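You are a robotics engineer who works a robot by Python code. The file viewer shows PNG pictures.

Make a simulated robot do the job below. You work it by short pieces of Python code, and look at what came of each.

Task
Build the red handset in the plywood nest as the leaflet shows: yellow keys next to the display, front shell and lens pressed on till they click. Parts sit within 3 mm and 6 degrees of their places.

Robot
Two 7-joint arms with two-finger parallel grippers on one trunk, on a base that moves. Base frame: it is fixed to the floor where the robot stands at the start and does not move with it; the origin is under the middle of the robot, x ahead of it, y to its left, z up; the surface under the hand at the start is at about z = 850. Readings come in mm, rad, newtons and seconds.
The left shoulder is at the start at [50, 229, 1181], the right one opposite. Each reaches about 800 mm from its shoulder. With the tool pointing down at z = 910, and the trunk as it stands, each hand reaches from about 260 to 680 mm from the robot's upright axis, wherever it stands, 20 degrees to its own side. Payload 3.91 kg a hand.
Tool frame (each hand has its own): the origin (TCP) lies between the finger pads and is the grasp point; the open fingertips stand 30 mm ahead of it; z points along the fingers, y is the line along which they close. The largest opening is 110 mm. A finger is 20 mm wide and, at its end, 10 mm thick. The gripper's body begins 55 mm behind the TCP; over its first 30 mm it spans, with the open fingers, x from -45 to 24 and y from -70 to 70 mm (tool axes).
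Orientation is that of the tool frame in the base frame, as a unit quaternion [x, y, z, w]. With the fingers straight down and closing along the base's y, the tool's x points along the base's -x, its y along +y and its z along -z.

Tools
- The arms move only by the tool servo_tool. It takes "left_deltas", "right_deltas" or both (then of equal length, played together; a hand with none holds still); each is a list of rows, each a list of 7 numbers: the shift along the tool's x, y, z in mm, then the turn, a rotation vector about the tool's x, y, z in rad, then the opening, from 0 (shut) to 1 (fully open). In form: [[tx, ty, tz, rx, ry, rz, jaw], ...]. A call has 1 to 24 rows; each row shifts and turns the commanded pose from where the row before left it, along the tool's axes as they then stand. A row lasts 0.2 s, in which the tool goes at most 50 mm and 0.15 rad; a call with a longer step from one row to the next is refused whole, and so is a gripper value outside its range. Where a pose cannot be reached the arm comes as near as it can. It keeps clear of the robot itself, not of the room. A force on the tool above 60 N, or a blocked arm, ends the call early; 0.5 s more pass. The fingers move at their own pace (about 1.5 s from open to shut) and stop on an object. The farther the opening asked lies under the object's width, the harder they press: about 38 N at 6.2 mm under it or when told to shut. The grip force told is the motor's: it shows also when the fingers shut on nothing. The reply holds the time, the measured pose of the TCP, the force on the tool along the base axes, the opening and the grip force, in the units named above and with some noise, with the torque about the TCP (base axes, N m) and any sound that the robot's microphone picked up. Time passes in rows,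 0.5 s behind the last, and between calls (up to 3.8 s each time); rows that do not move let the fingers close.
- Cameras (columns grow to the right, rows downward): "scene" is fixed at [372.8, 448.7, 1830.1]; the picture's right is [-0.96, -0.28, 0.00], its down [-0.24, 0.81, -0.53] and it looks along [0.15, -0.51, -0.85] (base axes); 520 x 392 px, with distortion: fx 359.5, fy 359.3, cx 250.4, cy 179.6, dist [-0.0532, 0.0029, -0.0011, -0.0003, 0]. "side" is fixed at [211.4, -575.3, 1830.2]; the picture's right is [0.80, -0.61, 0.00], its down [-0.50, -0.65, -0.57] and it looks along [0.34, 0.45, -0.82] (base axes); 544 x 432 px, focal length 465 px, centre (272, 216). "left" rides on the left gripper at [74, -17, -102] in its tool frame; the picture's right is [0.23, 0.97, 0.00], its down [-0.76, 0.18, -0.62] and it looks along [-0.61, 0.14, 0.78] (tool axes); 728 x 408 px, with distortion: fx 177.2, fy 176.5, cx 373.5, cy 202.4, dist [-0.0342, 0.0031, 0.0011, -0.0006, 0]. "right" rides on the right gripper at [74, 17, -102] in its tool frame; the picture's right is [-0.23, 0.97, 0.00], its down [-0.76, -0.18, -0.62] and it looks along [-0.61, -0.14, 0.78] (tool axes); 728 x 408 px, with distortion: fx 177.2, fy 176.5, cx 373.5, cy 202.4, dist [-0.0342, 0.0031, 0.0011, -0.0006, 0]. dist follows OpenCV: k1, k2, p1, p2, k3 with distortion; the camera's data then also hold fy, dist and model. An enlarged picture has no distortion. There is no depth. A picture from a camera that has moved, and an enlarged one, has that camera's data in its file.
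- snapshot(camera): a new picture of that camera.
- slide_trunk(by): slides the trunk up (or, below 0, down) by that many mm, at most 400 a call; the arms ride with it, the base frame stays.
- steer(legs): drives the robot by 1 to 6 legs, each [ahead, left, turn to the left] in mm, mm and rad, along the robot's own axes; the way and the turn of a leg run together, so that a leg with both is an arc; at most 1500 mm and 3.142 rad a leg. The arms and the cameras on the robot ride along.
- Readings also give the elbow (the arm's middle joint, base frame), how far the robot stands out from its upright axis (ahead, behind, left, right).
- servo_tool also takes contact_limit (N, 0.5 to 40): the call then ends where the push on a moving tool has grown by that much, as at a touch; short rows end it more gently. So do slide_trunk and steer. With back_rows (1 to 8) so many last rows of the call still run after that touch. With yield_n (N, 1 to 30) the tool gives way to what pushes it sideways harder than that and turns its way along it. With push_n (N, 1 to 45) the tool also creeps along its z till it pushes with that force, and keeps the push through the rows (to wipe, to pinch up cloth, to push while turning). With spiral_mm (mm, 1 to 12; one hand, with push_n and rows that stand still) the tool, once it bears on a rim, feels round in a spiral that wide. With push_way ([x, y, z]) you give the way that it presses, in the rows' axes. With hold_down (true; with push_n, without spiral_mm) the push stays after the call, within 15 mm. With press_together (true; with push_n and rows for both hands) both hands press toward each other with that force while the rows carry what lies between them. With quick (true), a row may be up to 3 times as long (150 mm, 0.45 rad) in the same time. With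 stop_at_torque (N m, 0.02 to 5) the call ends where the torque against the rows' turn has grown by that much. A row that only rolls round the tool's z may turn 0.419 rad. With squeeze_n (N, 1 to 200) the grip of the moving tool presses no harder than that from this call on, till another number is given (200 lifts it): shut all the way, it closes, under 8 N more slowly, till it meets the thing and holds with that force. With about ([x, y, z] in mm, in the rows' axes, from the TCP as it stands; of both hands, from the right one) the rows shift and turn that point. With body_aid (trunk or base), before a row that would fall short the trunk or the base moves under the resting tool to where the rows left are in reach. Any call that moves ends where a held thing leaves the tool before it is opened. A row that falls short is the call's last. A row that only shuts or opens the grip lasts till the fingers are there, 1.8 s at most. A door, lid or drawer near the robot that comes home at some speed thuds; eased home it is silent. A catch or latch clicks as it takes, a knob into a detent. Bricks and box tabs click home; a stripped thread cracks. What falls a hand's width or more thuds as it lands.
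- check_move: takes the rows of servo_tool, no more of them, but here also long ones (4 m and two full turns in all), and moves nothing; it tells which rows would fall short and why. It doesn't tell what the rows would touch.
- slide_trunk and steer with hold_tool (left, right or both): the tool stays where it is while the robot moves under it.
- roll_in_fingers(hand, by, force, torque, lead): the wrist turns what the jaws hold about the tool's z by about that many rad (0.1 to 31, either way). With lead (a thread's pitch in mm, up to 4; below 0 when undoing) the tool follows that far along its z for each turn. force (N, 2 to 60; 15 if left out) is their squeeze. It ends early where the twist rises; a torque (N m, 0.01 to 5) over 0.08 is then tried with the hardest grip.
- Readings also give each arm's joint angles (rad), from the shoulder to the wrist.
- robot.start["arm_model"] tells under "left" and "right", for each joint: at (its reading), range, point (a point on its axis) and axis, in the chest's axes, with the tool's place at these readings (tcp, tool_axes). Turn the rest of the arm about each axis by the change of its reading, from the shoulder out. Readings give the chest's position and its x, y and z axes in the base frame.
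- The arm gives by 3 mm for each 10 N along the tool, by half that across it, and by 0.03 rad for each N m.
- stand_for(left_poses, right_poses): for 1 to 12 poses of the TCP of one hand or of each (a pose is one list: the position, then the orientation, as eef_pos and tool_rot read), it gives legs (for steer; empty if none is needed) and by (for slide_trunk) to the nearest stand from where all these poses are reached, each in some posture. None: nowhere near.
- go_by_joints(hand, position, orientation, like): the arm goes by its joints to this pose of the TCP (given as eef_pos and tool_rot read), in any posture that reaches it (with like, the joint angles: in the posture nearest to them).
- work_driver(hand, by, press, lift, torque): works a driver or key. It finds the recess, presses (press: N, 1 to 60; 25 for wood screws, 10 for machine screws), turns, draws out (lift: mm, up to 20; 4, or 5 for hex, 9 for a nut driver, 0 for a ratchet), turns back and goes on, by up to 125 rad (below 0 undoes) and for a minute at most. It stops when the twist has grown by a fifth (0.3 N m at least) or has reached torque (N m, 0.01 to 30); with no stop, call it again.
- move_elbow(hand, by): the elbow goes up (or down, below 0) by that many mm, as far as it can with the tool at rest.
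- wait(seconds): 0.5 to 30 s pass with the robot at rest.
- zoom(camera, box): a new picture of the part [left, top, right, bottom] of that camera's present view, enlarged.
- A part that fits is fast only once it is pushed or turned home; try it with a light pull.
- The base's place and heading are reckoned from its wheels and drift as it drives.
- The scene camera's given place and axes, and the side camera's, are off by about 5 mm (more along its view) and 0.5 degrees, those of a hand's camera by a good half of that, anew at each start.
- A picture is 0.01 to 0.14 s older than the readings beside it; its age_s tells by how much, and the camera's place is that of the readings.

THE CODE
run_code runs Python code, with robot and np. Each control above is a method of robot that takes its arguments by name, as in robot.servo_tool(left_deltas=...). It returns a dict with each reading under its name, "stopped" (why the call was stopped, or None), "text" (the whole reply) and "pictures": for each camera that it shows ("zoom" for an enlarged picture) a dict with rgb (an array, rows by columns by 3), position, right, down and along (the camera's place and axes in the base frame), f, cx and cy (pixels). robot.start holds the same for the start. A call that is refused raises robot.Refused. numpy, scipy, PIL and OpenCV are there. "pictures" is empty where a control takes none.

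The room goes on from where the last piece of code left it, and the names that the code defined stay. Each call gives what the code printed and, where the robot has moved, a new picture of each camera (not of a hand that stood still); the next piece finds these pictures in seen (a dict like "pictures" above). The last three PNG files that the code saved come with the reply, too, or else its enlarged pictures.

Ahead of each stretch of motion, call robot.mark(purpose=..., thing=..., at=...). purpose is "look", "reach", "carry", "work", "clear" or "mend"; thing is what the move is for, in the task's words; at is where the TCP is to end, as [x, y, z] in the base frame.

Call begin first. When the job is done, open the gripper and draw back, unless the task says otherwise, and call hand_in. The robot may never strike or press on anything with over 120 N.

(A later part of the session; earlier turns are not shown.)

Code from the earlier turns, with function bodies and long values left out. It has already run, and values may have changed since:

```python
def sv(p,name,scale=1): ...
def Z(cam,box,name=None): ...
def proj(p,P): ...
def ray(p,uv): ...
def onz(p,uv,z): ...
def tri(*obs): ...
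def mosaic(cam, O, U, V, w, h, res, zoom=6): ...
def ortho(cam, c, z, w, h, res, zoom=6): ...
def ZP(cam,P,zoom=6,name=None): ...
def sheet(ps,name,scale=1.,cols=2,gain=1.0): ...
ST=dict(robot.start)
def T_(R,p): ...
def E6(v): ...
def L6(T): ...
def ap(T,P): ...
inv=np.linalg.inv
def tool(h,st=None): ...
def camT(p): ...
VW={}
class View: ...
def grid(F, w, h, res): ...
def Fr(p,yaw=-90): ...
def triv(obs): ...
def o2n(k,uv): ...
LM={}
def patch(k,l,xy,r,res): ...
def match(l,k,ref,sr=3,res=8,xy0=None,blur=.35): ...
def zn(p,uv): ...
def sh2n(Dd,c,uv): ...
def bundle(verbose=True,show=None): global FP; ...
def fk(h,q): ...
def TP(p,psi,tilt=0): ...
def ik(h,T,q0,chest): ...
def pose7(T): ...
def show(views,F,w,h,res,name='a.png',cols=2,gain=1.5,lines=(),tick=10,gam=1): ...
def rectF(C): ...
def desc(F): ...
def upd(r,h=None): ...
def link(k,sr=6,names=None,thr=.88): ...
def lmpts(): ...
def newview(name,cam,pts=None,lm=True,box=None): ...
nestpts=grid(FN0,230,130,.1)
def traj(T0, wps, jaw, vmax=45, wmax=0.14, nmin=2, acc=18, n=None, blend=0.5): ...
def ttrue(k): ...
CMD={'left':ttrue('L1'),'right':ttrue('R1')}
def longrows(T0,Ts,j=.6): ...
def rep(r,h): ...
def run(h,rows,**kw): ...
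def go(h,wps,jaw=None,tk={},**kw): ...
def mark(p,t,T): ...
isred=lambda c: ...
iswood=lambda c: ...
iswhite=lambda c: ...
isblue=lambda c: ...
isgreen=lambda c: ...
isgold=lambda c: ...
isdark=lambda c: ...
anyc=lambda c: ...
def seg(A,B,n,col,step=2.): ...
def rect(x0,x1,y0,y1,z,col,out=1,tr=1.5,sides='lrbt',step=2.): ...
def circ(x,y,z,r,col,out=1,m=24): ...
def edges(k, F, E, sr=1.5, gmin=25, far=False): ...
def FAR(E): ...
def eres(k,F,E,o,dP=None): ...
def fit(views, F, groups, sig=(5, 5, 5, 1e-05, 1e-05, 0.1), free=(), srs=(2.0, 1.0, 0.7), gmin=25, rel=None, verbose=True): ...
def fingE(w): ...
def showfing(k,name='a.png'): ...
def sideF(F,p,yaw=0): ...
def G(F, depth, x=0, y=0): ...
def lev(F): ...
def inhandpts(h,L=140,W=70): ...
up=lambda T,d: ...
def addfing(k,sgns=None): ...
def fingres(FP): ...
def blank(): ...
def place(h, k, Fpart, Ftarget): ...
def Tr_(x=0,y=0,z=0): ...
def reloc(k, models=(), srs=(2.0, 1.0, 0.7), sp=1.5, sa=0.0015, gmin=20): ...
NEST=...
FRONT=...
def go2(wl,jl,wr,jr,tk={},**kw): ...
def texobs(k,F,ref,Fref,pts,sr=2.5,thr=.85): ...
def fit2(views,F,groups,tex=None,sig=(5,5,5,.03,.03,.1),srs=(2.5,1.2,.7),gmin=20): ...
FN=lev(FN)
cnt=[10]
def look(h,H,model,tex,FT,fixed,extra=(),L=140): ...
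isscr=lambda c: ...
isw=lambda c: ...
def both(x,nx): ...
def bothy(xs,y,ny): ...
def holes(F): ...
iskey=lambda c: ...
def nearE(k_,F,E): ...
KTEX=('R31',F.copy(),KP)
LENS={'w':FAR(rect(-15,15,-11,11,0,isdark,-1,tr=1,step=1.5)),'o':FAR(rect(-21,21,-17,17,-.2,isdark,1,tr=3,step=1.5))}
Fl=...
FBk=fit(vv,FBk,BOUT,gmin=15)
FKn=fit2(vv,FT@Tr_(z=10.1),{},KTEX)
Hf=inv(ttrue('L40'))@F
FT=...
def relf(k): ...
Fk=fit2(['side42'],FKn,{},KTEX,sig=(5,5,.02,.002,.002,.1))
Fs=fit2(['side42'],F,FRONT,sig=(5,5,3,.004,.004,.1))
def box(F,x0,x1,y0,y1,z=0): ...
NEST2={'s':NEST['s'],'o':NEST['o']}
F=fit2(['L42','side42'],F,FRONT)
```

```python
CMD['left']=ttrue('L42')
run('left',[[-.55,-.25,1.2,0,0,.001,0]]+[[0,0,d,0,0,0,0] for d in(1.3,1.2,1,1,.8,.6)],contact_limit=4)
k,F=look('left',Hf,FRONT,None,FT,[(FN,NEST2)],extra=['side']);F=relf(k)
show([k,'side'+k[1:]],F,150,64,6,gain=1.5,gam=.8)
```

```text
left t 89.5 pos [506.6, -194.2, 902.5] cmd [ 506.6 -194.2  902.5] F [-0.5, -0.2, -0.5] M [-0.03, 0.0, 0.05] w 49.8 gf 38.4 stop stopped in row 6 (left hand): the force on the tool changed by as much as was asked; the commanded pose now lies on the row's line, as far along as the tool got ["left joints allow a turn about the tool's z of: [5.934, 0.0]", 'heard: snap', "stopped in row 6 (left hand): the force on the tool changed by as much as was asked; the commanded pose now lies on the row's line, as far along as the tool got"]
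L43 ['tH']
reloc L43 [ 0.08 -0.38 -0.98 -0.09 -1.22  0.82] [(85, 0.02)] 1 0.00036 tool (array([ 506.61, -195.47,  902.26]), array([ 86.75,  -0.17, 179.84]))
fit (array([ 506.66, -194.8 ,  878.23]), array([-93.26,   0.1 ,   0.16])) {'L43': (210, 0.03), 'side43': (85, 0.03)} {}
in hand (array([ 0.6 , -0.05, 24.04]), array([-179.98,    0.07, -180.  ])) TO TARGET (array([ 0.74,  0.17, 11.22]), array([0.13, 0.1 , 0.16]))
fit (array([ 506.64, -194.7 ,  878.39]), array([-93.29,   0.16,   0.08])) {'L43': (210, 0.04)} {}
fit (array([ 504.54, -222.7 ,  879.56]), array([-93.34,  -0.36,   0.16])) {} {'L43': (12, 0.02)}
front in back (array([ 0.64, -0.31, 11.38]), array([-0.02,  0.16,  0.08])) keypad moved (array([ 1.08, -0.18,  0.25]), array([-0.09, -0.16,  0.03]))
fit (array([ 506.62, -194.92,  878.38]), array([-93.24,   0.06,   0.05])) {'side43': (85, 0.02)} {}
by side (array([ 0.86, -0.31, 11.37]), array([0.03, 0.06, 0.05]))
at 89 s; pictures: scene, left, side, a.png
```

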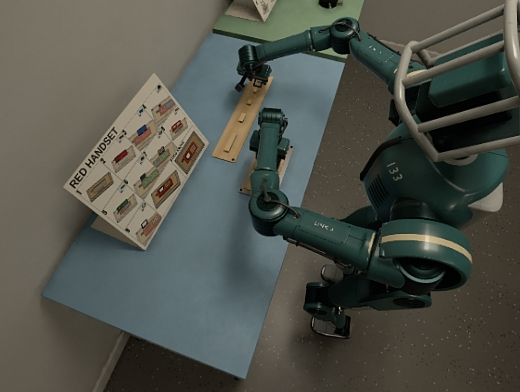

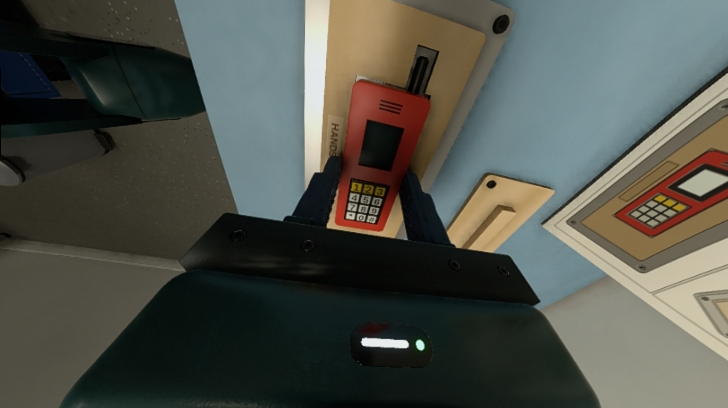

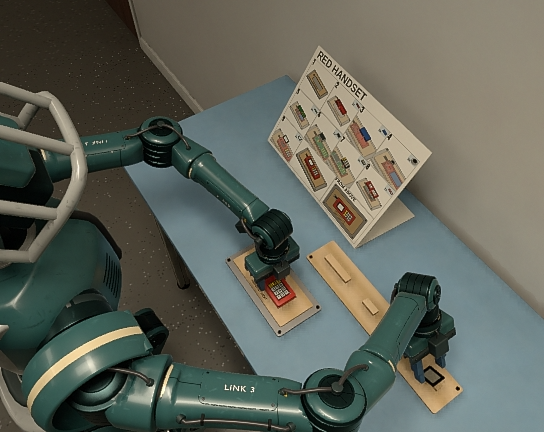

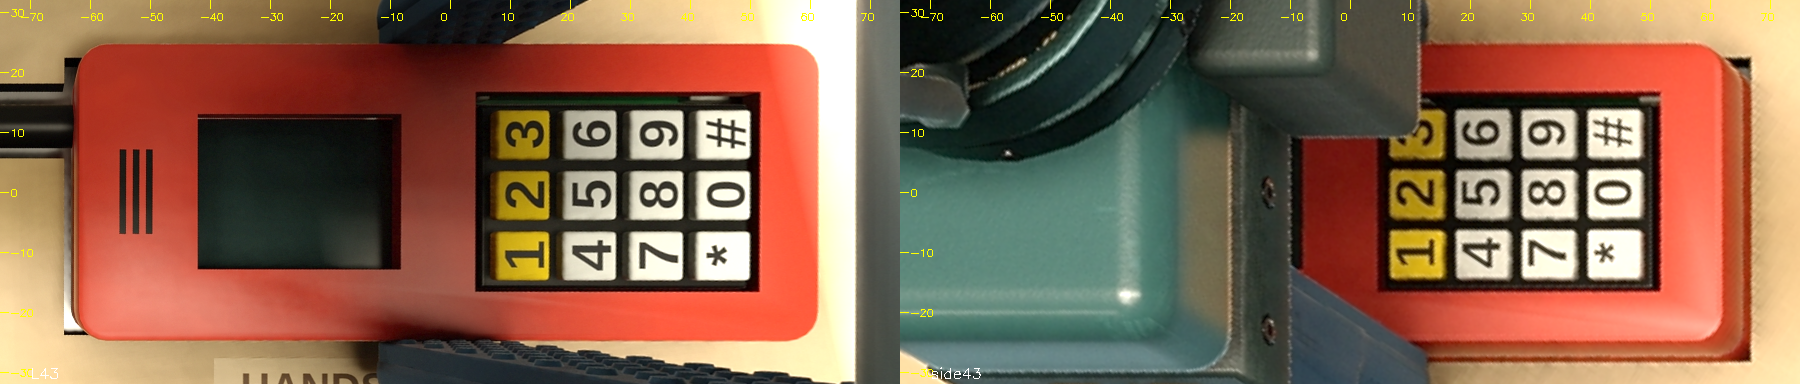

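```python
Fk=fit2(['L43','side43'],FKn,{},KTEX);print('keypad moved',desc(inv(FKn)@Fk))
mark('work','front shell',up(CMD['left'],-1.5))
r=run('left',[[0,0,0,0,0,0,0]]*3,push_n=18)
k,F=look('left',Hf,FRONT,None,FT,[(FN,NEST2)],extra=['side'])
Fk=fit2([k,'side'+k[1:]],FKn,{},KTEX);print('keypad moved',desc(inv(FKn)@Fk))
show(['side43','side'+k[1:]],FBk@Tr_(50,-10,0),44,44,16,gain=1.6,gam=.8,tick=5)
```

```text
fit (array([ 504.53, -222.45,  879.88]), array([-93.26,  -0.14,   0.32])) {} {'L43': (12, 0.02), 'side43': (11, 0.03)}
keypad moved (array([ 0.83, -0.2 ,  0.57]), array([-0.01,  0.06,  0.2 ]))
left t 90.2 pos [506.7, -194.2, 902.1] cmd [ 506.7 -194.2  902.1] F [0.4, 2.4, 19.1] M [0.19, 0.23, -0.04] w 49.8 gf 37.9 stop None ["left joints allow a turn about the tool's z of: [5.934, 0.0]"]
L44 ['tH']
reloc L44 [ 0.04 -0.41 -1.04 -0.13 -1.17  0.75] [(86, 0.02)] 1 0.00039 tool (array([ 506.74, -195.5 ,  901.86]), array([ 86.76,  -0.17, 179.91]))
fit (array([ 506.75, -194.82,  877.82]), array([-93.26,   0.1 ,   0.07])) {'L44': (202, 0.03), 'side44': (85, 0.03)} {}
in hand (array([ 0.6 , -0.06, 24.04]), array([-179.98,    0.08,  179.98])) TO TARGET (array([ 0.76,  0.27, 10.81]), array([0.13, 0.1 , 0.07]))
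fit (array([ 504.65, -222.48,  879.5 ]), array([-93.26,  -0.12,   0.18])) {} {'L44': (12, 0.02), 'side44': (11, 0.03)}
keypad moved (array([ 0.84, -0.09,  0.19]), array([-0.01,  0.08,  0.05]))
at 90 s; pictures: scene, side, a.png
```

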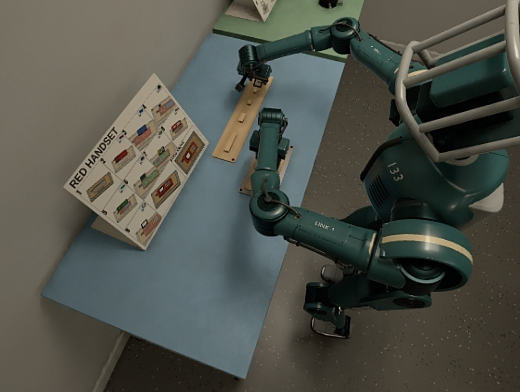

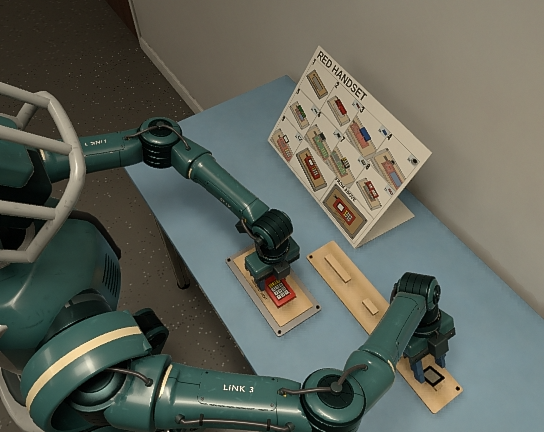

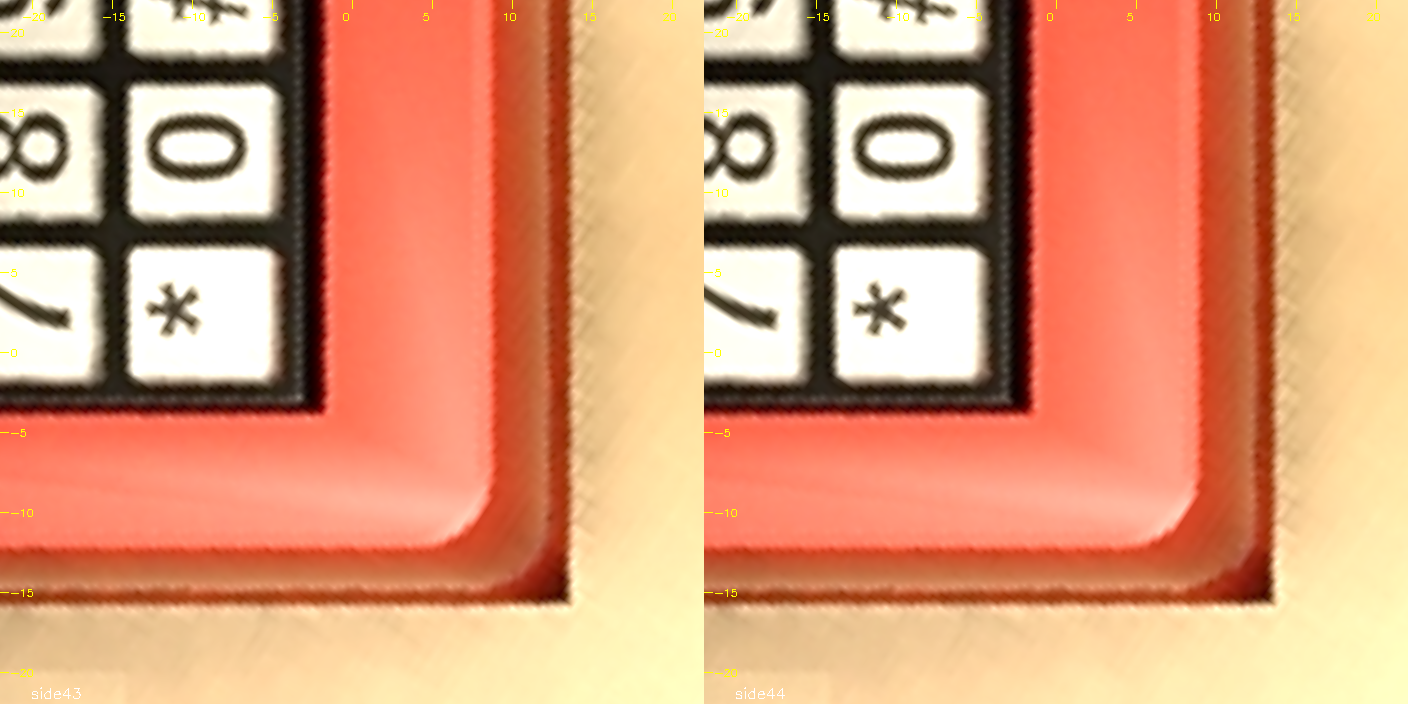

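```python
mark('work','front shell',up(CMD['left'],2))
run('left',[[.3,.35,-1.0,0,0,0,0],[.3,.35,-1.0,0,0,0,0]])
k,F=look('left',Hf,FRONT,None,FT,[(FN,NEST2)],extra=['side'])
Fk=fit2([k,'side'+k[1:]],F@Tr_(27.7,-.5,1.7),{},KTEX);print('keypad moved',desc(inv(FKn)@Fk),'keypad in front',desc(inv(F)@Fk),'front in nest',desc(inv(FN)@F))
show(['side44','side'+k[1:]],FBk@Tr_(50,-10,0),44,44,12,gain=1.6,gam=.8,tick=5)
```

```text
left t 90.9 pos [506.8, -194.2, 902.1] cmd [ 507.5 -194.9  903.9] F [-2.1, 2.2, 14.1] M [0.19, 0.18, 0.05] w 49.8 gf 37.7 stop None ["left joints allow a turn about the tool's z of: [5.76, 0.0]"]
L45 ['tH']
reloc L45 [ 0.1  -1.01  0.75  0.46 -1.16  0.74] [(85, 0.02)] 1 0.0004 tool (array([ 506.78, -195.47,  901.91]), array([ 86.72,  -0.14, 179.96]))
fit (array([ 506.79, -194.83,  877.85]), array([-93.29,   0.08,   0.06])) {'L45': (214, 0.03), 'side45': (85, 0.03)} {}
in hand (array([ 0.58, -0.05, 24.06]), array([-179.98,    0.07, -179.98])) TO TARGET (array([ 0.77,  0.3 , 10.84]), array([0.1 , 0.08, 0.06]))
fit (array([ 504.66, -222.49,  879.53]), array([-93.28,  -0.15,   0.16])) {} {'L45': (12, 0.02), 'side45': (11, 0.03)}
keypad moved (array([ 0.85, -0.07,  0.22]), array([-0.02,  0.04,  0.03])) keypad in front (array([27.73, -0.53,  1.72]), array([ 0.02, -0.23,  0.1 ])) front in nest (array([ 0.9 , -0.87, 13.8 ]), array([0.05, 0.08, 0.06]))
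at 91 s; pictures: scene, side, a.png
```

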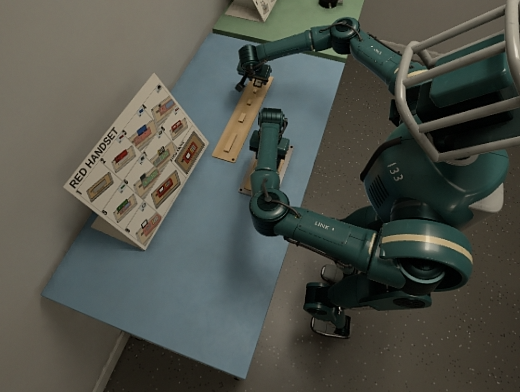

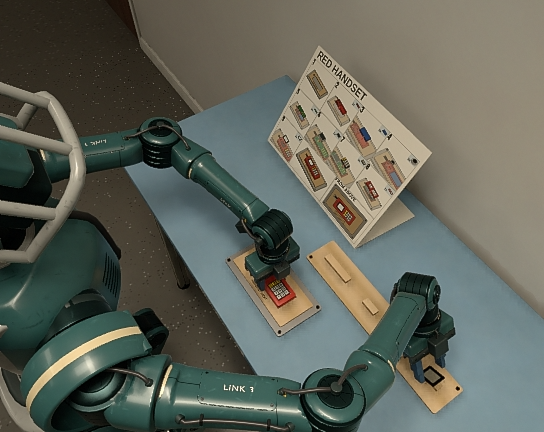

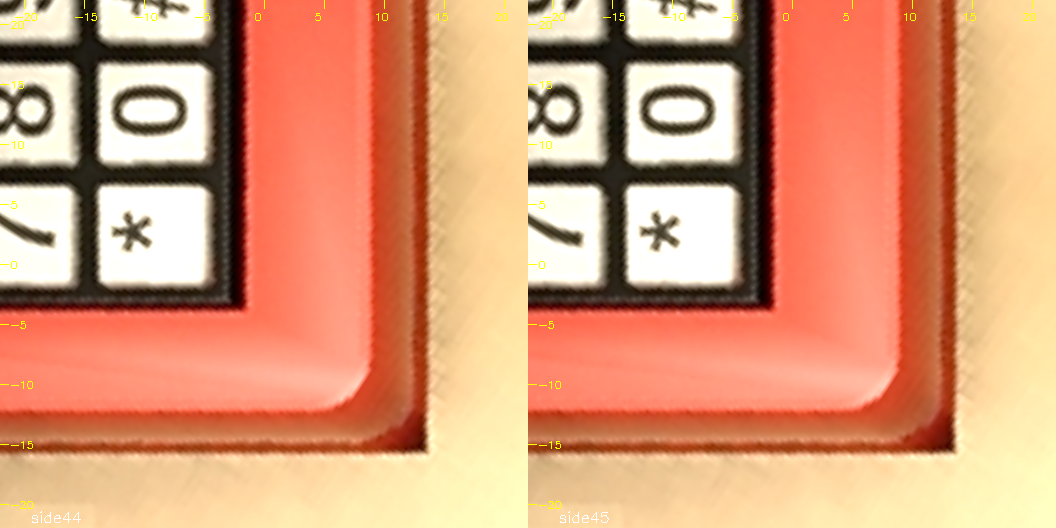

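```python
run('left',[[0,0,-2.2,0,0,0,0],[0,0,-2.2,0,0,0,0],[0,0,-1.6,0,0,0,0]])
k,F=look('left',Hf,FRONT,None,FT,[(FN,NEST2)],extra=['side'])
Fk=fit2([k,'side'+k[1:]],F@Tr_(27.7,-.5,1.2),{},KTEX);print('keypad moved',desc(inv(FKn)@Fk),'keypad in front',desc(inv(F)@Fk),'front in nest',desc(inv(FN)@F))
show(['side44','side'+k[1:]],FBk@Tr_(50,-10,0),44,44,12,gain=1.6,gam=.8,tick=5)
```

```text
left t 91.6 pos [506.8, -194.2, 902.3] cmd [ 506.8 -195.5  907.9] F [0.6, 0.2, 3.8] M [0.12, 0.12, 0.0] w 49.8 gf 38.2 stop None ["left joints allow a turn about the tool's z of: [5.934, 0.0]"]
L46 ['tH']
reloc L46 [ 0.07 -1.    0.71  0.35 -1.21  0.71] [(84, 0.02)] 1 0.00041 tool (array([ 506.8 , -195.46,  902.06]), array([ 86.74,  -0.14, 179.94]))
fit (array([ 506.81, -194.83,  877.98]), array([-93.28,   0.07,   0.09])) {'L46': (204, 0.04), 'side46': (86, 0.03)} {}
in hand (array([ 0.57, -0.05, 24.08]), array([-179.98,    0.08, -179.97])) TO TARGET (array([ 0.77,  0.32, 10.96]), array([0.11, 0.07, 0.09]))
fit (array([ 504.7 , -222.49,  879.66]), array([-93.28,  -0.16,   0.16])) {} {'L46': (12, 0.02), 'side46': (11, 0.04)}
keypad moved (array([ 0.85, -0.04,  0.34]), array([-0.03,  0.03,  0.04])) keypad in front (array([27.73, -0.53,  1.71]), array([-0.  , -0.23,  0.07])) front in nest (array([ 0.9 , -0.85, 13.93]), array([0.06, 0.07, 0.09]))
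at 92 s; pictures: scene, side, a.png
```

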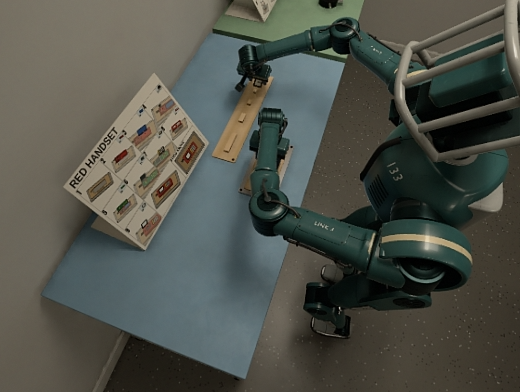

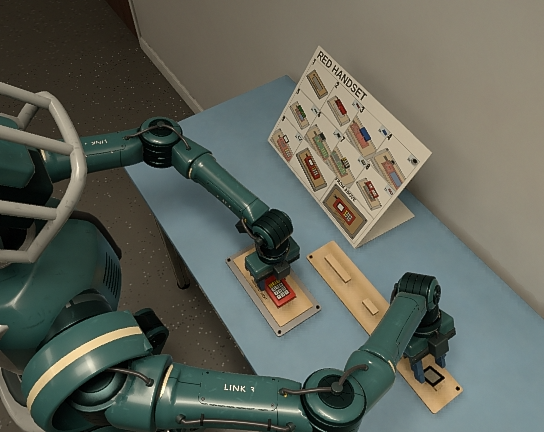

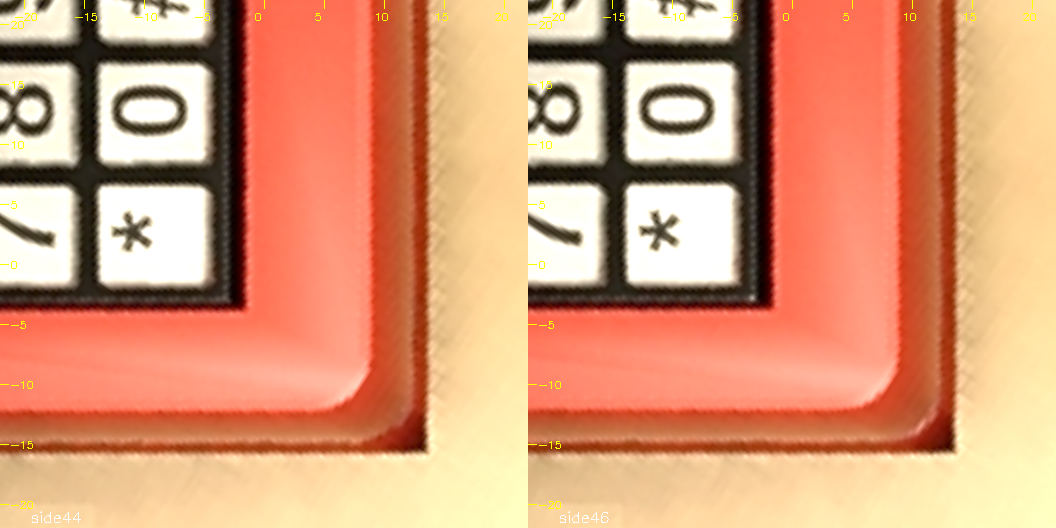

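```python
run('left',[[0,0,-2.0,0,0,0,0],[0,0,-1.8,0,0,0,0]])
k,F=look('left',Hf,FRONT,None,FT,[(FN,NEST2)],extra=['side'])
Fk=fit2([k,'side'+k[1:]],F@Tr_(27.7,-.5,1.2),{},KTEX);print('keypad moved',desc(inv(FKn)@Fk),'keypad in front',desc(inv(F)@Fk),'front in nest',desc(inv(FN)@F))
show(['side44','side'+k[1:]],FBk@Tr_(50,-10,0),44,44,12,gain=1.6,gam=.8,tick=5)
```

```text
left t 92.3 pos [506.9, -195.2, 903.3] cmd [ 506.8 -195.5  905.9] F [0.3, -0.9, -1.4] M [0.02, -0.02, -0.02] w 49.8 gf 37.7 stop None ["left joints allow a turn about the tool's z of: [5.934, 0.0]"]
L47 ['tH']
reloc L47 [-0.76 -0.04 -0.71  0.01 -0.86  0.43] [(83, 0.02)] 1 0.0004 tool (array([ 506.81, -195.39,  903.87]), array([ 86.77,  -0.08, 179.87]))
fit (array([ 506.85, -194.79,  879.8 ]), array([-93.25,   0.01,   0.19])) {'L47': (208, 0.04), 'side47': (87, 0.03)} {}
in hand (array([ 0.57, -0.06, 24.07]), array([-179.98,    0.07, -179.94])) TO TARGET (array([ 0.72,  0.36, 12.79]), array([0.14, 0.01, 0.19]))
fit (array([ 504.73, -222.43,  881.51]), array([-93.24,  -0.25,   0.31])) {} {'L47': (12, 0.02), 'side47': (11, 0.03)}
keypad moved (array([0.8, 0. , 2.2]), array([ 0.01, -0.05,  0.18])) keypad in front (array([27.72, -0.54,  1.72]), array([ 0.01, -0.25,  0.12])) front in nest (array([ 0.85, -0.81, 15.75]), array([0.09, 0.01, 0.19]))
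at 92 s; pictures: scene, side, a.png
```

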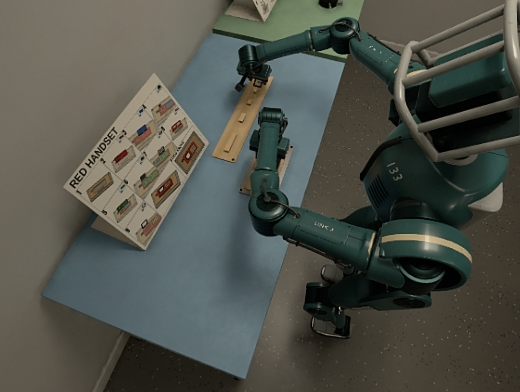

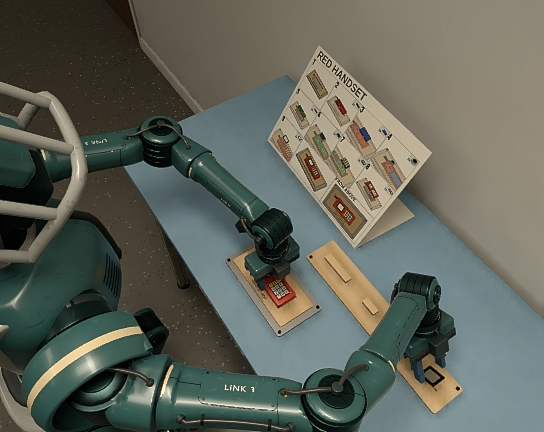

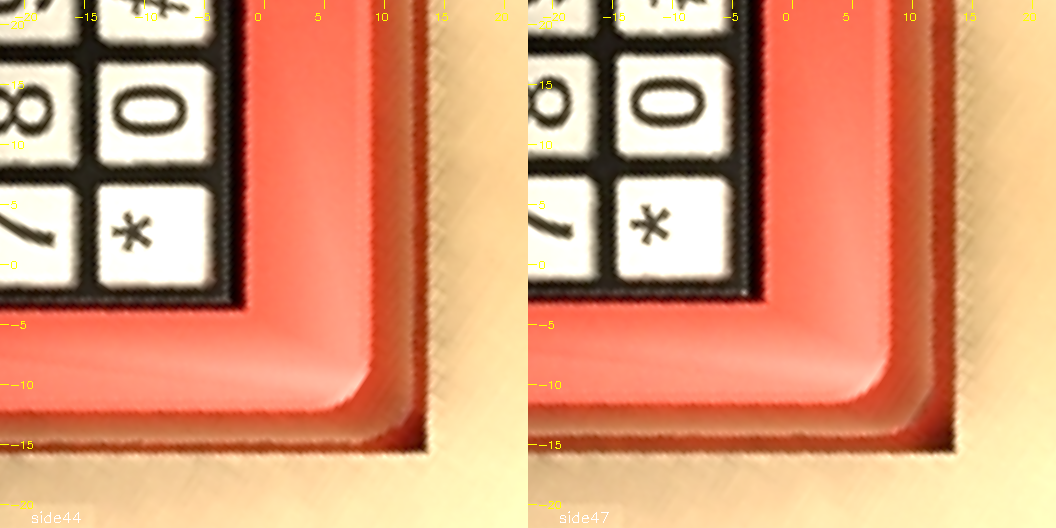

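```python
mark('work','front shell',up(CMD['left'],-1.8))
run('left',[[.6,.6,.6,0,0,0,0],[0,0,.6,0,0,0,0],[0,0,.6,0,0,0,0]],contact_limit=3)
Trest=TP([470,150,990],240);mark('clear','front shell',Trest)
run('left',[[0,0,0,0,0,0,.55]])
newview('R48','right',grid(Fl,70,60,.15),lm=False);reloc('R48',[(Fl,LENS)],srs=(3,2,1,.7));CMD['right']=ttrue('R48')
go2([up(CMD['left'],60),Trest],lambda s:float(np.interp(s,[.2,.9],[.55,1])),[G(Fl,-3)],.41,tk=dict(acc=14))
newview('R49','right',grid(Fl,70,60,.15),lm=False);reloc('R49',[(Fl,LENS)],srs=(3,2,1,.7));CMD['right']=ttrue('R49');print(desc(inv(CMD['right'])@Fl));cnt[0]=52
newview('side49','side',nestpts,lm=False);newview('scene49','scene',nestpts,lm=False);vv=['side49','scene49']
FFn=fit2(vv,FN@Tr_(z=13.9),FRONT);print('front in nest',desc(inv(FN)@FFn))
show(vv,FFn,170,70,5.5,gain=1.5,gam=.8)
```

```text
left t 93.1 pos [506.8, -192.7, 900.8] cmd [ 507.5 -194.8  902.1] F [0.1, -0.5, -1.2] M [0.05, 0.05, 0.0] w 49.8 gf 37.7 stop None ["left joints allow a turn about the tool's z of: [5.934, 0.0]"]
left t 93.7 pos [506.9, -192.7, 900.9] cmd [ 507.5 -194.8  902.1] F [-0.9, -0.4, -0.7] M [0.01, 0.0, 0.0] w 60.3 gf 0.0 stop None ["left joints allow a turn about the tool's z of: [5.934, 0.0]"]
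reloc R48 [ 1.19 -1.59 -0.38  0.27  0.09  0.16] [(73, 0.01)] 0  tool (array([ 638.51, -540.33,  905.18]), array([ 84.83,  28.95, 179.06]))
left t 96.7 pos [469.2, 149.4, 991.5] cmd [470. 150. 990.] F [-0.1, -0.9, 0.2] M [0.0, 0.04, 0.04] w 109.9 gf 0.1 stop None ["left joints allow a turn about the tool's z of: [5.061, -0.873]", "right joints allow a turn about the tool's z of: [4.189, -1.92]"]
right t 96.7 pos [639.7, -545.8, 896.9] cmd [ 639.6 -544.6  897.8] F [0.0, -0.3, 0.3] M [0.01, 0.01, 0.0] w 45.2 gf 0.1 stop None ["left joints allow a turn about the tool's z of: [5.061, -0.873]", "right joints allow a turn about the tool's z of: [4.189, -1.92]"]
reloc R49 [-0.3  -0.84 -0.18  0.19 -0.03 -0.18] [(73, 0.01)] 0  tool (array([ 639.38, -545.23,  897.2 ]), array([ 84.78,  28.95, 179.06]))
(array([ 0.28,  0.14, 32.19]), array([179.71,   0.08, 179.87]))
fit (array([ 507.92, -193.35,  877.57]), array([-93.27,   0.13,  -0.07])) {'side49': (199, 0.03), 'scene49': (199, 0.04)} {}
front in nest (array([-0.65,  0.17, 13.52]), array([ 0.07,  0.13, -0.07]))
at 97 s; pictures: scene, right, left, side, a.png
```

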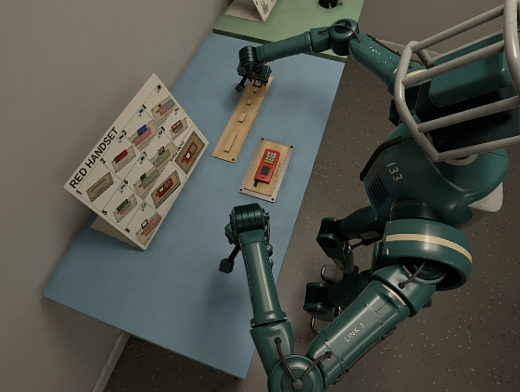

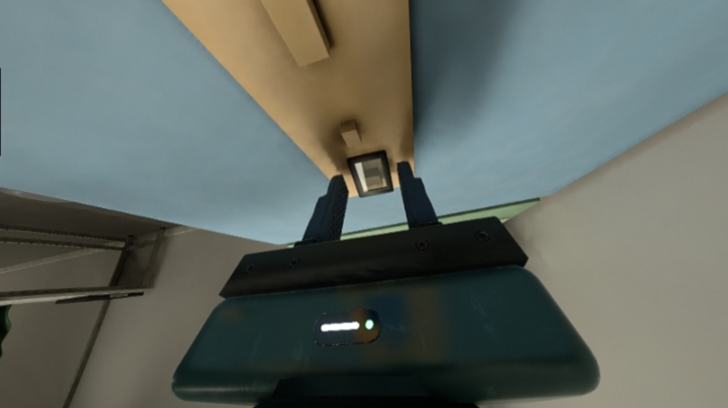

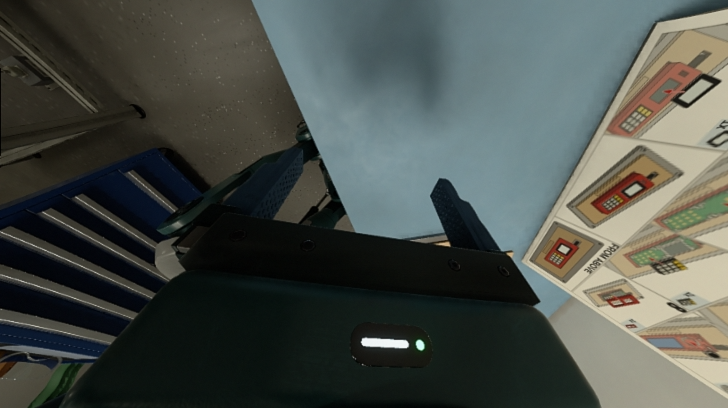

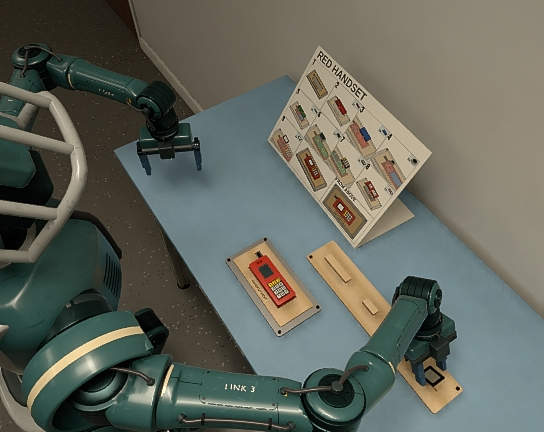

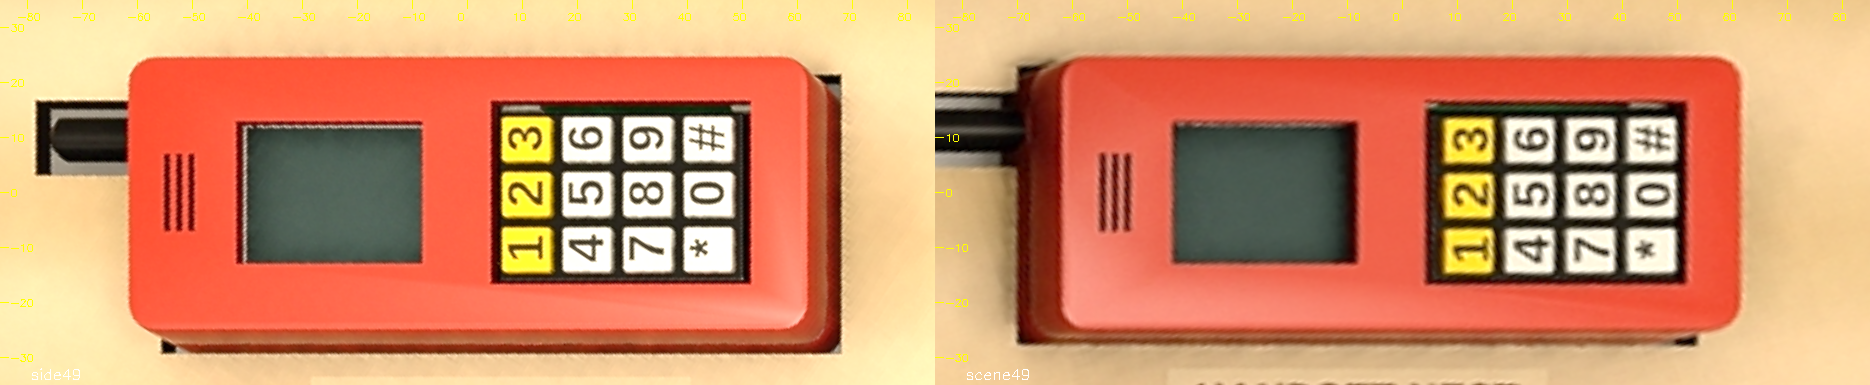

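```python
mark('reach','lens',G(Fl,2.3))
run('right',[[.15,.1,2.5,0,0,0,.41],[0,0,2.2,0,0,0,.41]])
newview('R50','right',grid(Fl,70,60,.15),lm=False);reloc('R50',[(Fl,LENS)],srs=(3,2,1,.7));CMD['right']=ttrue('R50');H0=inv(CMD['right'])@Fl;print(desc(H0));blank()
if 26.5<H0[2,3]<28.2 and abs(H0[1,3])<1.5:
    run('right',[[0,0,0,0,0,0,0]],squeeze_n=22)
    newview('R51','right',inhandpts('right',56,44),lm=False)
    F=fit2(['R51'],ttrue('R51')@H0,LENS);Hl=inv(ttrue('R51'))@F;print('in hand',desc(Hl))
    if 32<ST['right_grip_width']<35 and Hl[2,3]<28.6:
        FFn=lev(FFn);FT=FFn@Tr_(-25.1,0,0);Tn=FT@Tr_(z=10.5)@inv(Hl);mark('carry','lens',FT@Tr_(z=2.4)@inv(Hl))
        go('right',[up(CMD['right']@Tr_(z=-15),35),up(Tn,28),Tn],tk=dict(acc=12))
        k,F=look('right',Hl,LENS,None,FT,[(FN,NEST2),(FFn,FRONT)],extra=['scene'])
        show([k],FT,70,56,10,cols=1,tick=5,gain=1.5,gam=.6)
```

```text
right t 97.4 pos [639.1, -548.1, 893.7] cmd [ 639.4 -547.4  893. ] F [0.2, 0.7, -0.4] M [0.0, -0.01, -0.01] w 45.2 gf 0.1 stop None ["right joints allow a turn about the tool's z of: [4.189, -1.92]"]
reloc R50 [-0.26  0.27 -0.34 -0.08 -0.02 -0.12] [(73, 0.01)] 0  tool (array([ 638.86, -547.06,  893.78]), array([ 84.78,  28.9 , 179.03]))
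(array([ 0.23,  0.54, 28.3 ]), array([179.71,   0.13, 179.84]))
at 97 s; pictures: scene, right, side, z.png
```

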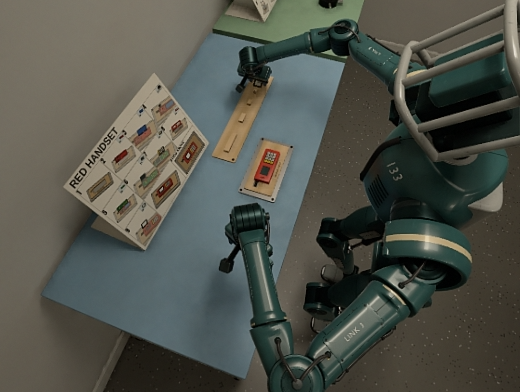

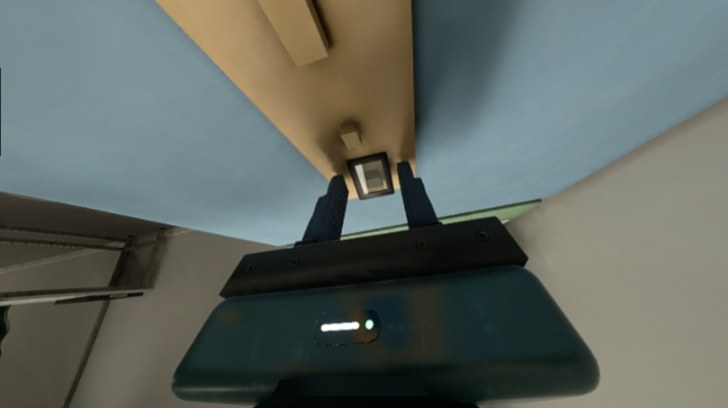

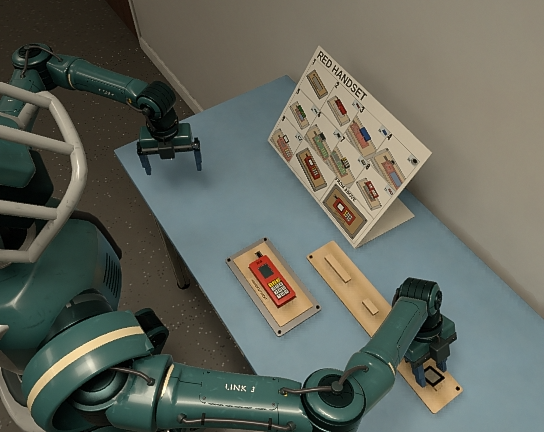

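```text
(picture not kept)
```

```python
run('right',[[0,.2,.35,0,0,0,.37],[0,0,0,0,0,0,0]],squeeze_n=22)
newview('R51','right',inhandpts('right',56,44),lm=False)
F=fit2(['R51'],ttrue('R51')@H0,LENS);Hl=inv(ttrue('R51'))@F;print('in hand',desc(Hl));blank()
if 32<ST['right_grip_width']<35 and Hl[2,3]<28.8:
    FFn=lev(FFn);FT=FFn@Tr_(-25.1,0,0);Tn=FT@Tr_(z=10.5)@inv(Hl);mark('carry','lens',FT@Tr_(z=2.4)@inv(Hl))
    go('right',[up(CMD['right']@Tr_(z=-15),35),up(Tn,28),Tn],tk=dict(acc=12))
    k,F=look('right',Hl,LENS,None,FT,[(FN,NEST2),(FFn,FRONT)],extra=['scene'])
    show([k,'scene'+k[1:]],FT,70,56,10,tick=5,gain=1.5,gam=.6)
```

```text
right t 99.0 pos [639.1, -548.5, 893.8] cmd [ 639.1 -547.2  893.5] F [-0.5, 0.6, 0.4] M [0.02, 0.02, 0.05] w 32.9 gf 22.2 stop None ["right joints allow a turn about the tool's z of: [4.189, -1.92]"]
fit (array([ 637.25, -560.6 ,  869.28]), array([-95.12, -28.65,   0.65])) {'R51': (73, 0.01)} {}
in hand (array([ 0.97, -0.05, 28.06]), array([-179.83,   -0.38, -179.99]))
right t 102.1 pos [508.8, -168.2, 914.6] cmd [ 509.4 -169.1  916.1] F [0.3, -0.3, 0.2] M [-0.02, -0.01, -0.03] w 32.9 gf 22.3 stop None ["right joints allow a turn about the tool's z of: [3.316, -2.793]"]
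R52 []
reloc R52 [-0.05 -0.24 -0.73  0.54 -3.48 -1.67] [(87, 0.1), (97, 0.03)] 0  tool (array([ 508.16, -168.06,  915.27]), array([  87.11,    0.39, -179.54]))
fit (array([ 507.75, -167.98,  886.55]), array([-93.24,   0.85,  -0.68])) {'R52': (73, 0.07), 'scene52': (50, 0.07)} {}
in hand (array([ 0.25, -0.18, 28.71]), array([-179.67,   -1.24,  179.78])) TO TARGET (array([-0.21, -1.61,  8.99]), array([ 0.03,  0.85, -0.68]))
at 102 s; pictures: scene, right, side, z.png, a.png
```

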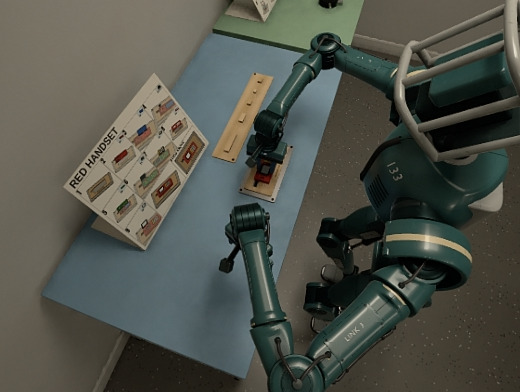

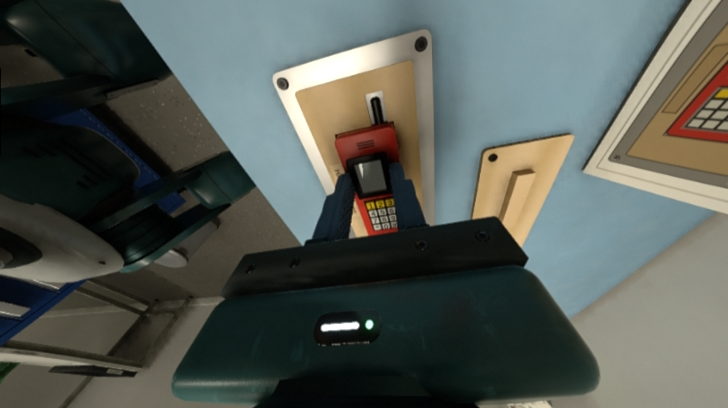

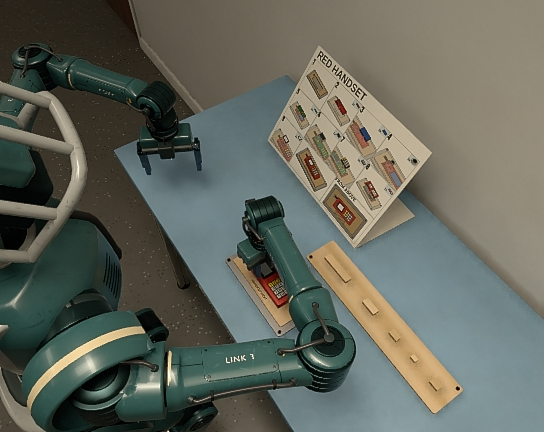

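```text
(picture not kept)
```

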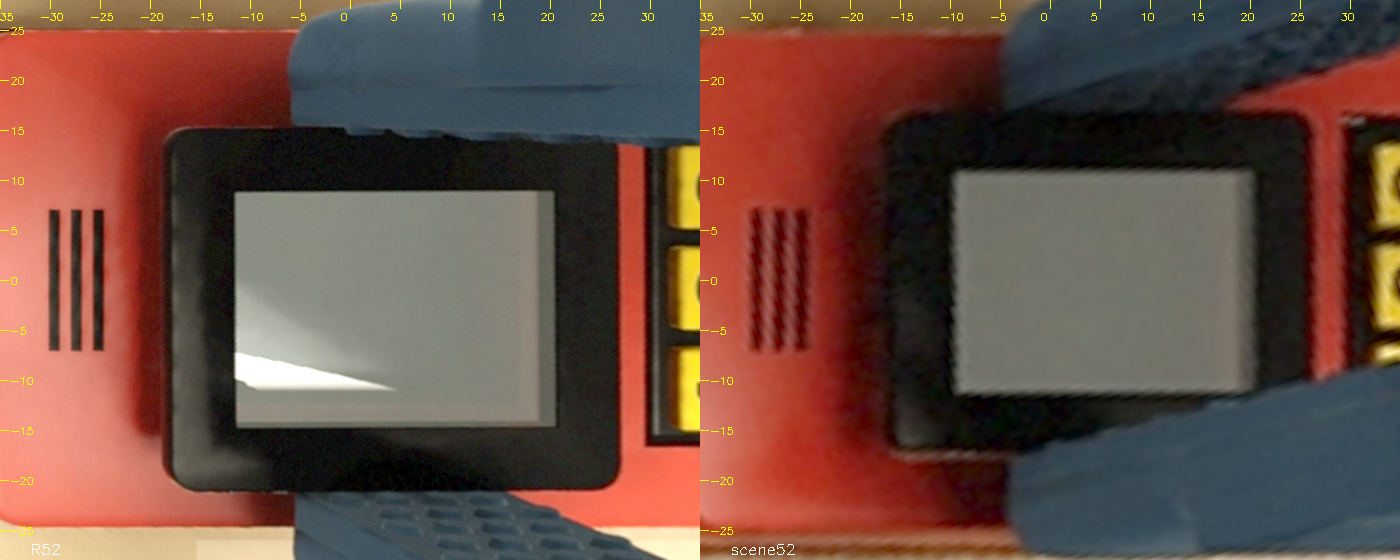

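```python
F=fit2([k],ttrue(k)@Hl,LENS);print(desc(inv(ttrue(k))@F),desc(inv(FT)@F));e=L6(inv(FT)@F)
dz=e[2]-6.4
run('right',[[.4*e[0],-.45*e[1],dz/2,0,0,0,0],[.3*e[0],-.35*e[1],dz/2,0,0,0,0]])
FX=[(FN,NEST2),(FFn,{'k':FRONT['k'],'o':FRONT['o']})]
k,F=look('right',Hl,LENS,None,FT,FX);e=L6(inv(FT)@F)
if abs(e[0])<1 and abs(e[1])<1:
    dz=e[2]-2.2
    run('right',[[.6*e[0],-.6*e[1],dz/6,0,0,0,0]]+[[0,0,dz/6,0,0,0,0]]*5,contact_limit=3)
    k,F=look('right',Hl,LENS,None,FT,FX)
show([k],FT,70,56,10,cols=1,tick=5,gain=1.5,gam=.6)
```

```text
fit (array([ 507.92, -167.2 ,  887.2 ]), array([-93.08,  -0.01,  -0.32])) {'R52': (73, 0.01)} {}
(array([ 1.03, -0.05, 28.06]), array([-179.81,   -0.38, -179.86])) (array([-1.  , -1.48,  9.64]), array([ 0.19, -0.01, -0.32]))
right t 102.8 pos [509.2, -170.8, 912.3] cmd [ 509.3 -168.8  912. ] F [-0.5, 0.4, -0.3] M [0.02, 0.0, 0.0] w 32.9 gf 22.1 stop None ["right joints allow a turn about the tool's z of: [3.491, -2.793]"]
R53 ['tH']
reloc R53 [ 0.91 -1.42 -0.92  1.2  -1.5  -2.95] [(81, 0.1), (100, 0.05)] 1 0.00066 tool (array([ 510.3 , -169.47,  912.47]), array([  87.16,    0.4 , -179.57]))
fit (array([ 510.1 , -168.58,  884.49]), array([-92.98,   0.02,  -0.21])) {'R53': (72, 0.01)} {}
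in hand (array([ 1.08, -0.04, 27.97]), array([-179.86,   -0.43, -179.78])) TO TARGET (array([0.25, 0.76, 6.93]), array([ 0.29,  0.02, -0.21]))
right t 104.8 pos [508.8, -170.3, 906.6] cmd [ 508.8 -170.3  906.6] F [-0.3, -0.8, -0.2] M [0.02, -0.02, -0.01] w 32.9 gf 22.4 stop stopped in row 6 (right hand): the force on the tool changed by as much as was asked; the commanded pose now lies on the row's line, as far along as the tool got ["right joints allow a turn about the tool's z of: [3.491, -2.793]", 'heard: snap', "stopped in row 6 (right hand): the force on the tool changed by as much as was asked; the commanded pose now lies on the row's line, as far along as the tool got"]
R54 []
reloc R54 [ 0.4  -0.05 -0.02  3.27 -5.45 -5.16] [(79, 0.07), (79, 0.05)] 0  tool (array([ 509.29, -169.69,  907.81]), array([  87.26,    0.21, -179.51]))
fit (array([ 509.06, -168.69,  879.85]), array([-92.88,   0.24,  -0.26])) {'R54': (72, 0.01)} {}
in hand (array([ 1.08, -0.04, 27.96]), array([-179.87,   -0.45, -179.77])) TO TARGET (array([ 0.42, -0.26,  2.28]), array([ 0.39,  0.24, -0.26]))
at 105 s; pictures: scene, right, side, a.png
```

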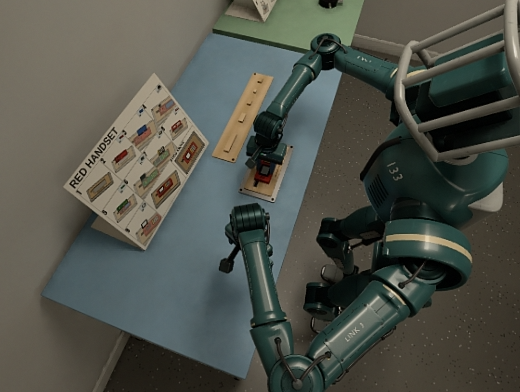

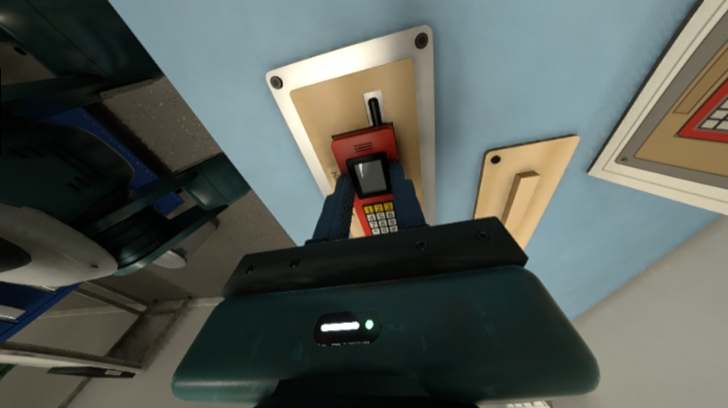

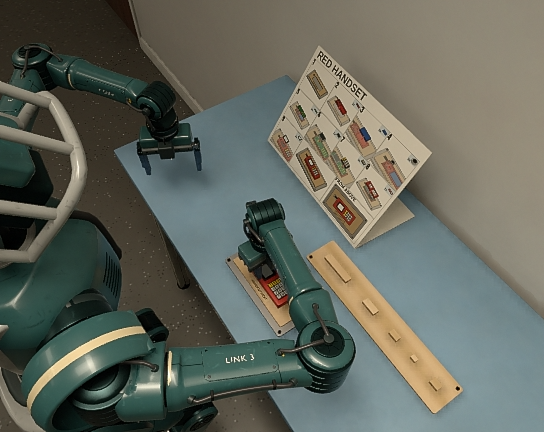

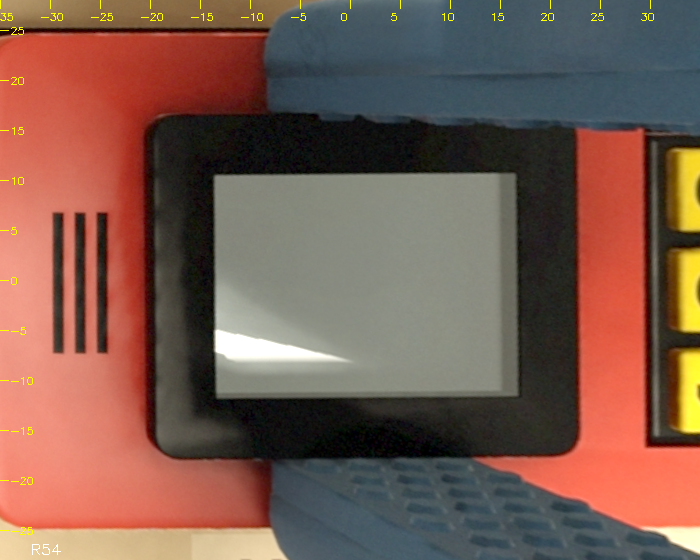

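```python
FO={'k':FRONT['k'],'o':FRONT['o']}
mark('work','lens',up(CMD['right'],1.6))
run('right',[[0,0,-.8,0,0,0,0]]*2)
k,F=look('right',Hl,LENS,None,FT,[(FN,NEST2)])
newview('scene'+k[1:],'scene',nestpts,lm=False)
Ff=fit2([k,'scene'+k[1:]],F@Tr_(25.1,0,-2.4),FO);print('front in nest',desc(inv(FN)@Ff),'lens in front',desc(inv(Ff)@F))
Ff=fit2([k],F@Tr_(25.1,0,-2.4),FO);print('front in hand now',desc(inv(ttrue(k))@Ff))
Ff=fit2(['R54'],FFn,FO);print('front in hand before',desc(inv(ttrue('R54'))@Ff));blank()
```

```text
right t 105.5 pos [510.2, -171.0, 910.6] cmd [ 509.3 -169.7  909.4] F [-0.7, -0.1, -0.3] M [0.03, -0.01, 0.04] w 32.9 gf 22.3 stop None ["right joints allow a turn about the tool's z of: [3.491, -2.793]"]
R55 []
reloc R55 [ 0.41 -0.15 -0.46  0.56 -1.91  0.21] [(77, 0.04)] 0  tool (array([ 509.87, -169.7 ,  910.57]), array([  87.08,    0.44, -179.58]))
fit (array([ 509.67, -168.82,  882.61]), array([-93.06,  -0.  ,  -0.18])) {'R55': (72, 0.01)} {}
in hand (array([ 1.08, -0.04, 27.96]), array([-179.86,   -0.44, -179.76])) TO TARGET (array([0.52, 0.35, 5.04]), array([ 0.21, -0.  , -0.18]))
fit (array([ 508.  , -194.49,  879.26]), array([-93.52,   0.43,  -0.54])) {'R55': (79, 0.01), 'scene55': (8, 0.2)} {}
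front in nest (array([ 0.49,  0.32, 15.22]), array([-0.18,  0.43, -0.54])) lens in front (array([-25.75,   0.05,   3.15]), array([ 0.46, -0.44,  0.36]))
fit (array([ 508.15, -194.23,  879.65]), array([-93.64,   0.78,  -0.6 ])) {'R55': (80, 0.01)} {}
front in hand now (array([-24.34,  -0.24,  31.12]), array([-179.28,   -1.23,  179.82]))
fit (array([ 507.66, -194.  ,  876.92]), array([-93.44,   0.93,  -0.61])) {'R54': (79, 0.01)} {}
front in hand before (array([-24.25,  -0.2 ,  30.98]), array([-179.31,   -1.15,  179.88]))
at 106 s; pictures: scene, side, z.png
```

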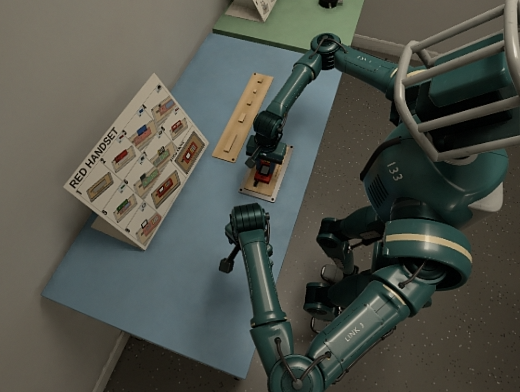

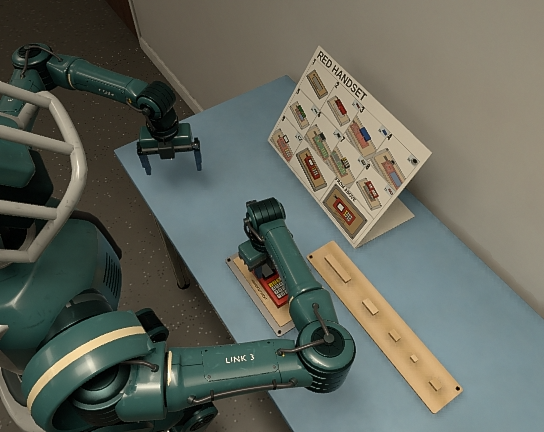

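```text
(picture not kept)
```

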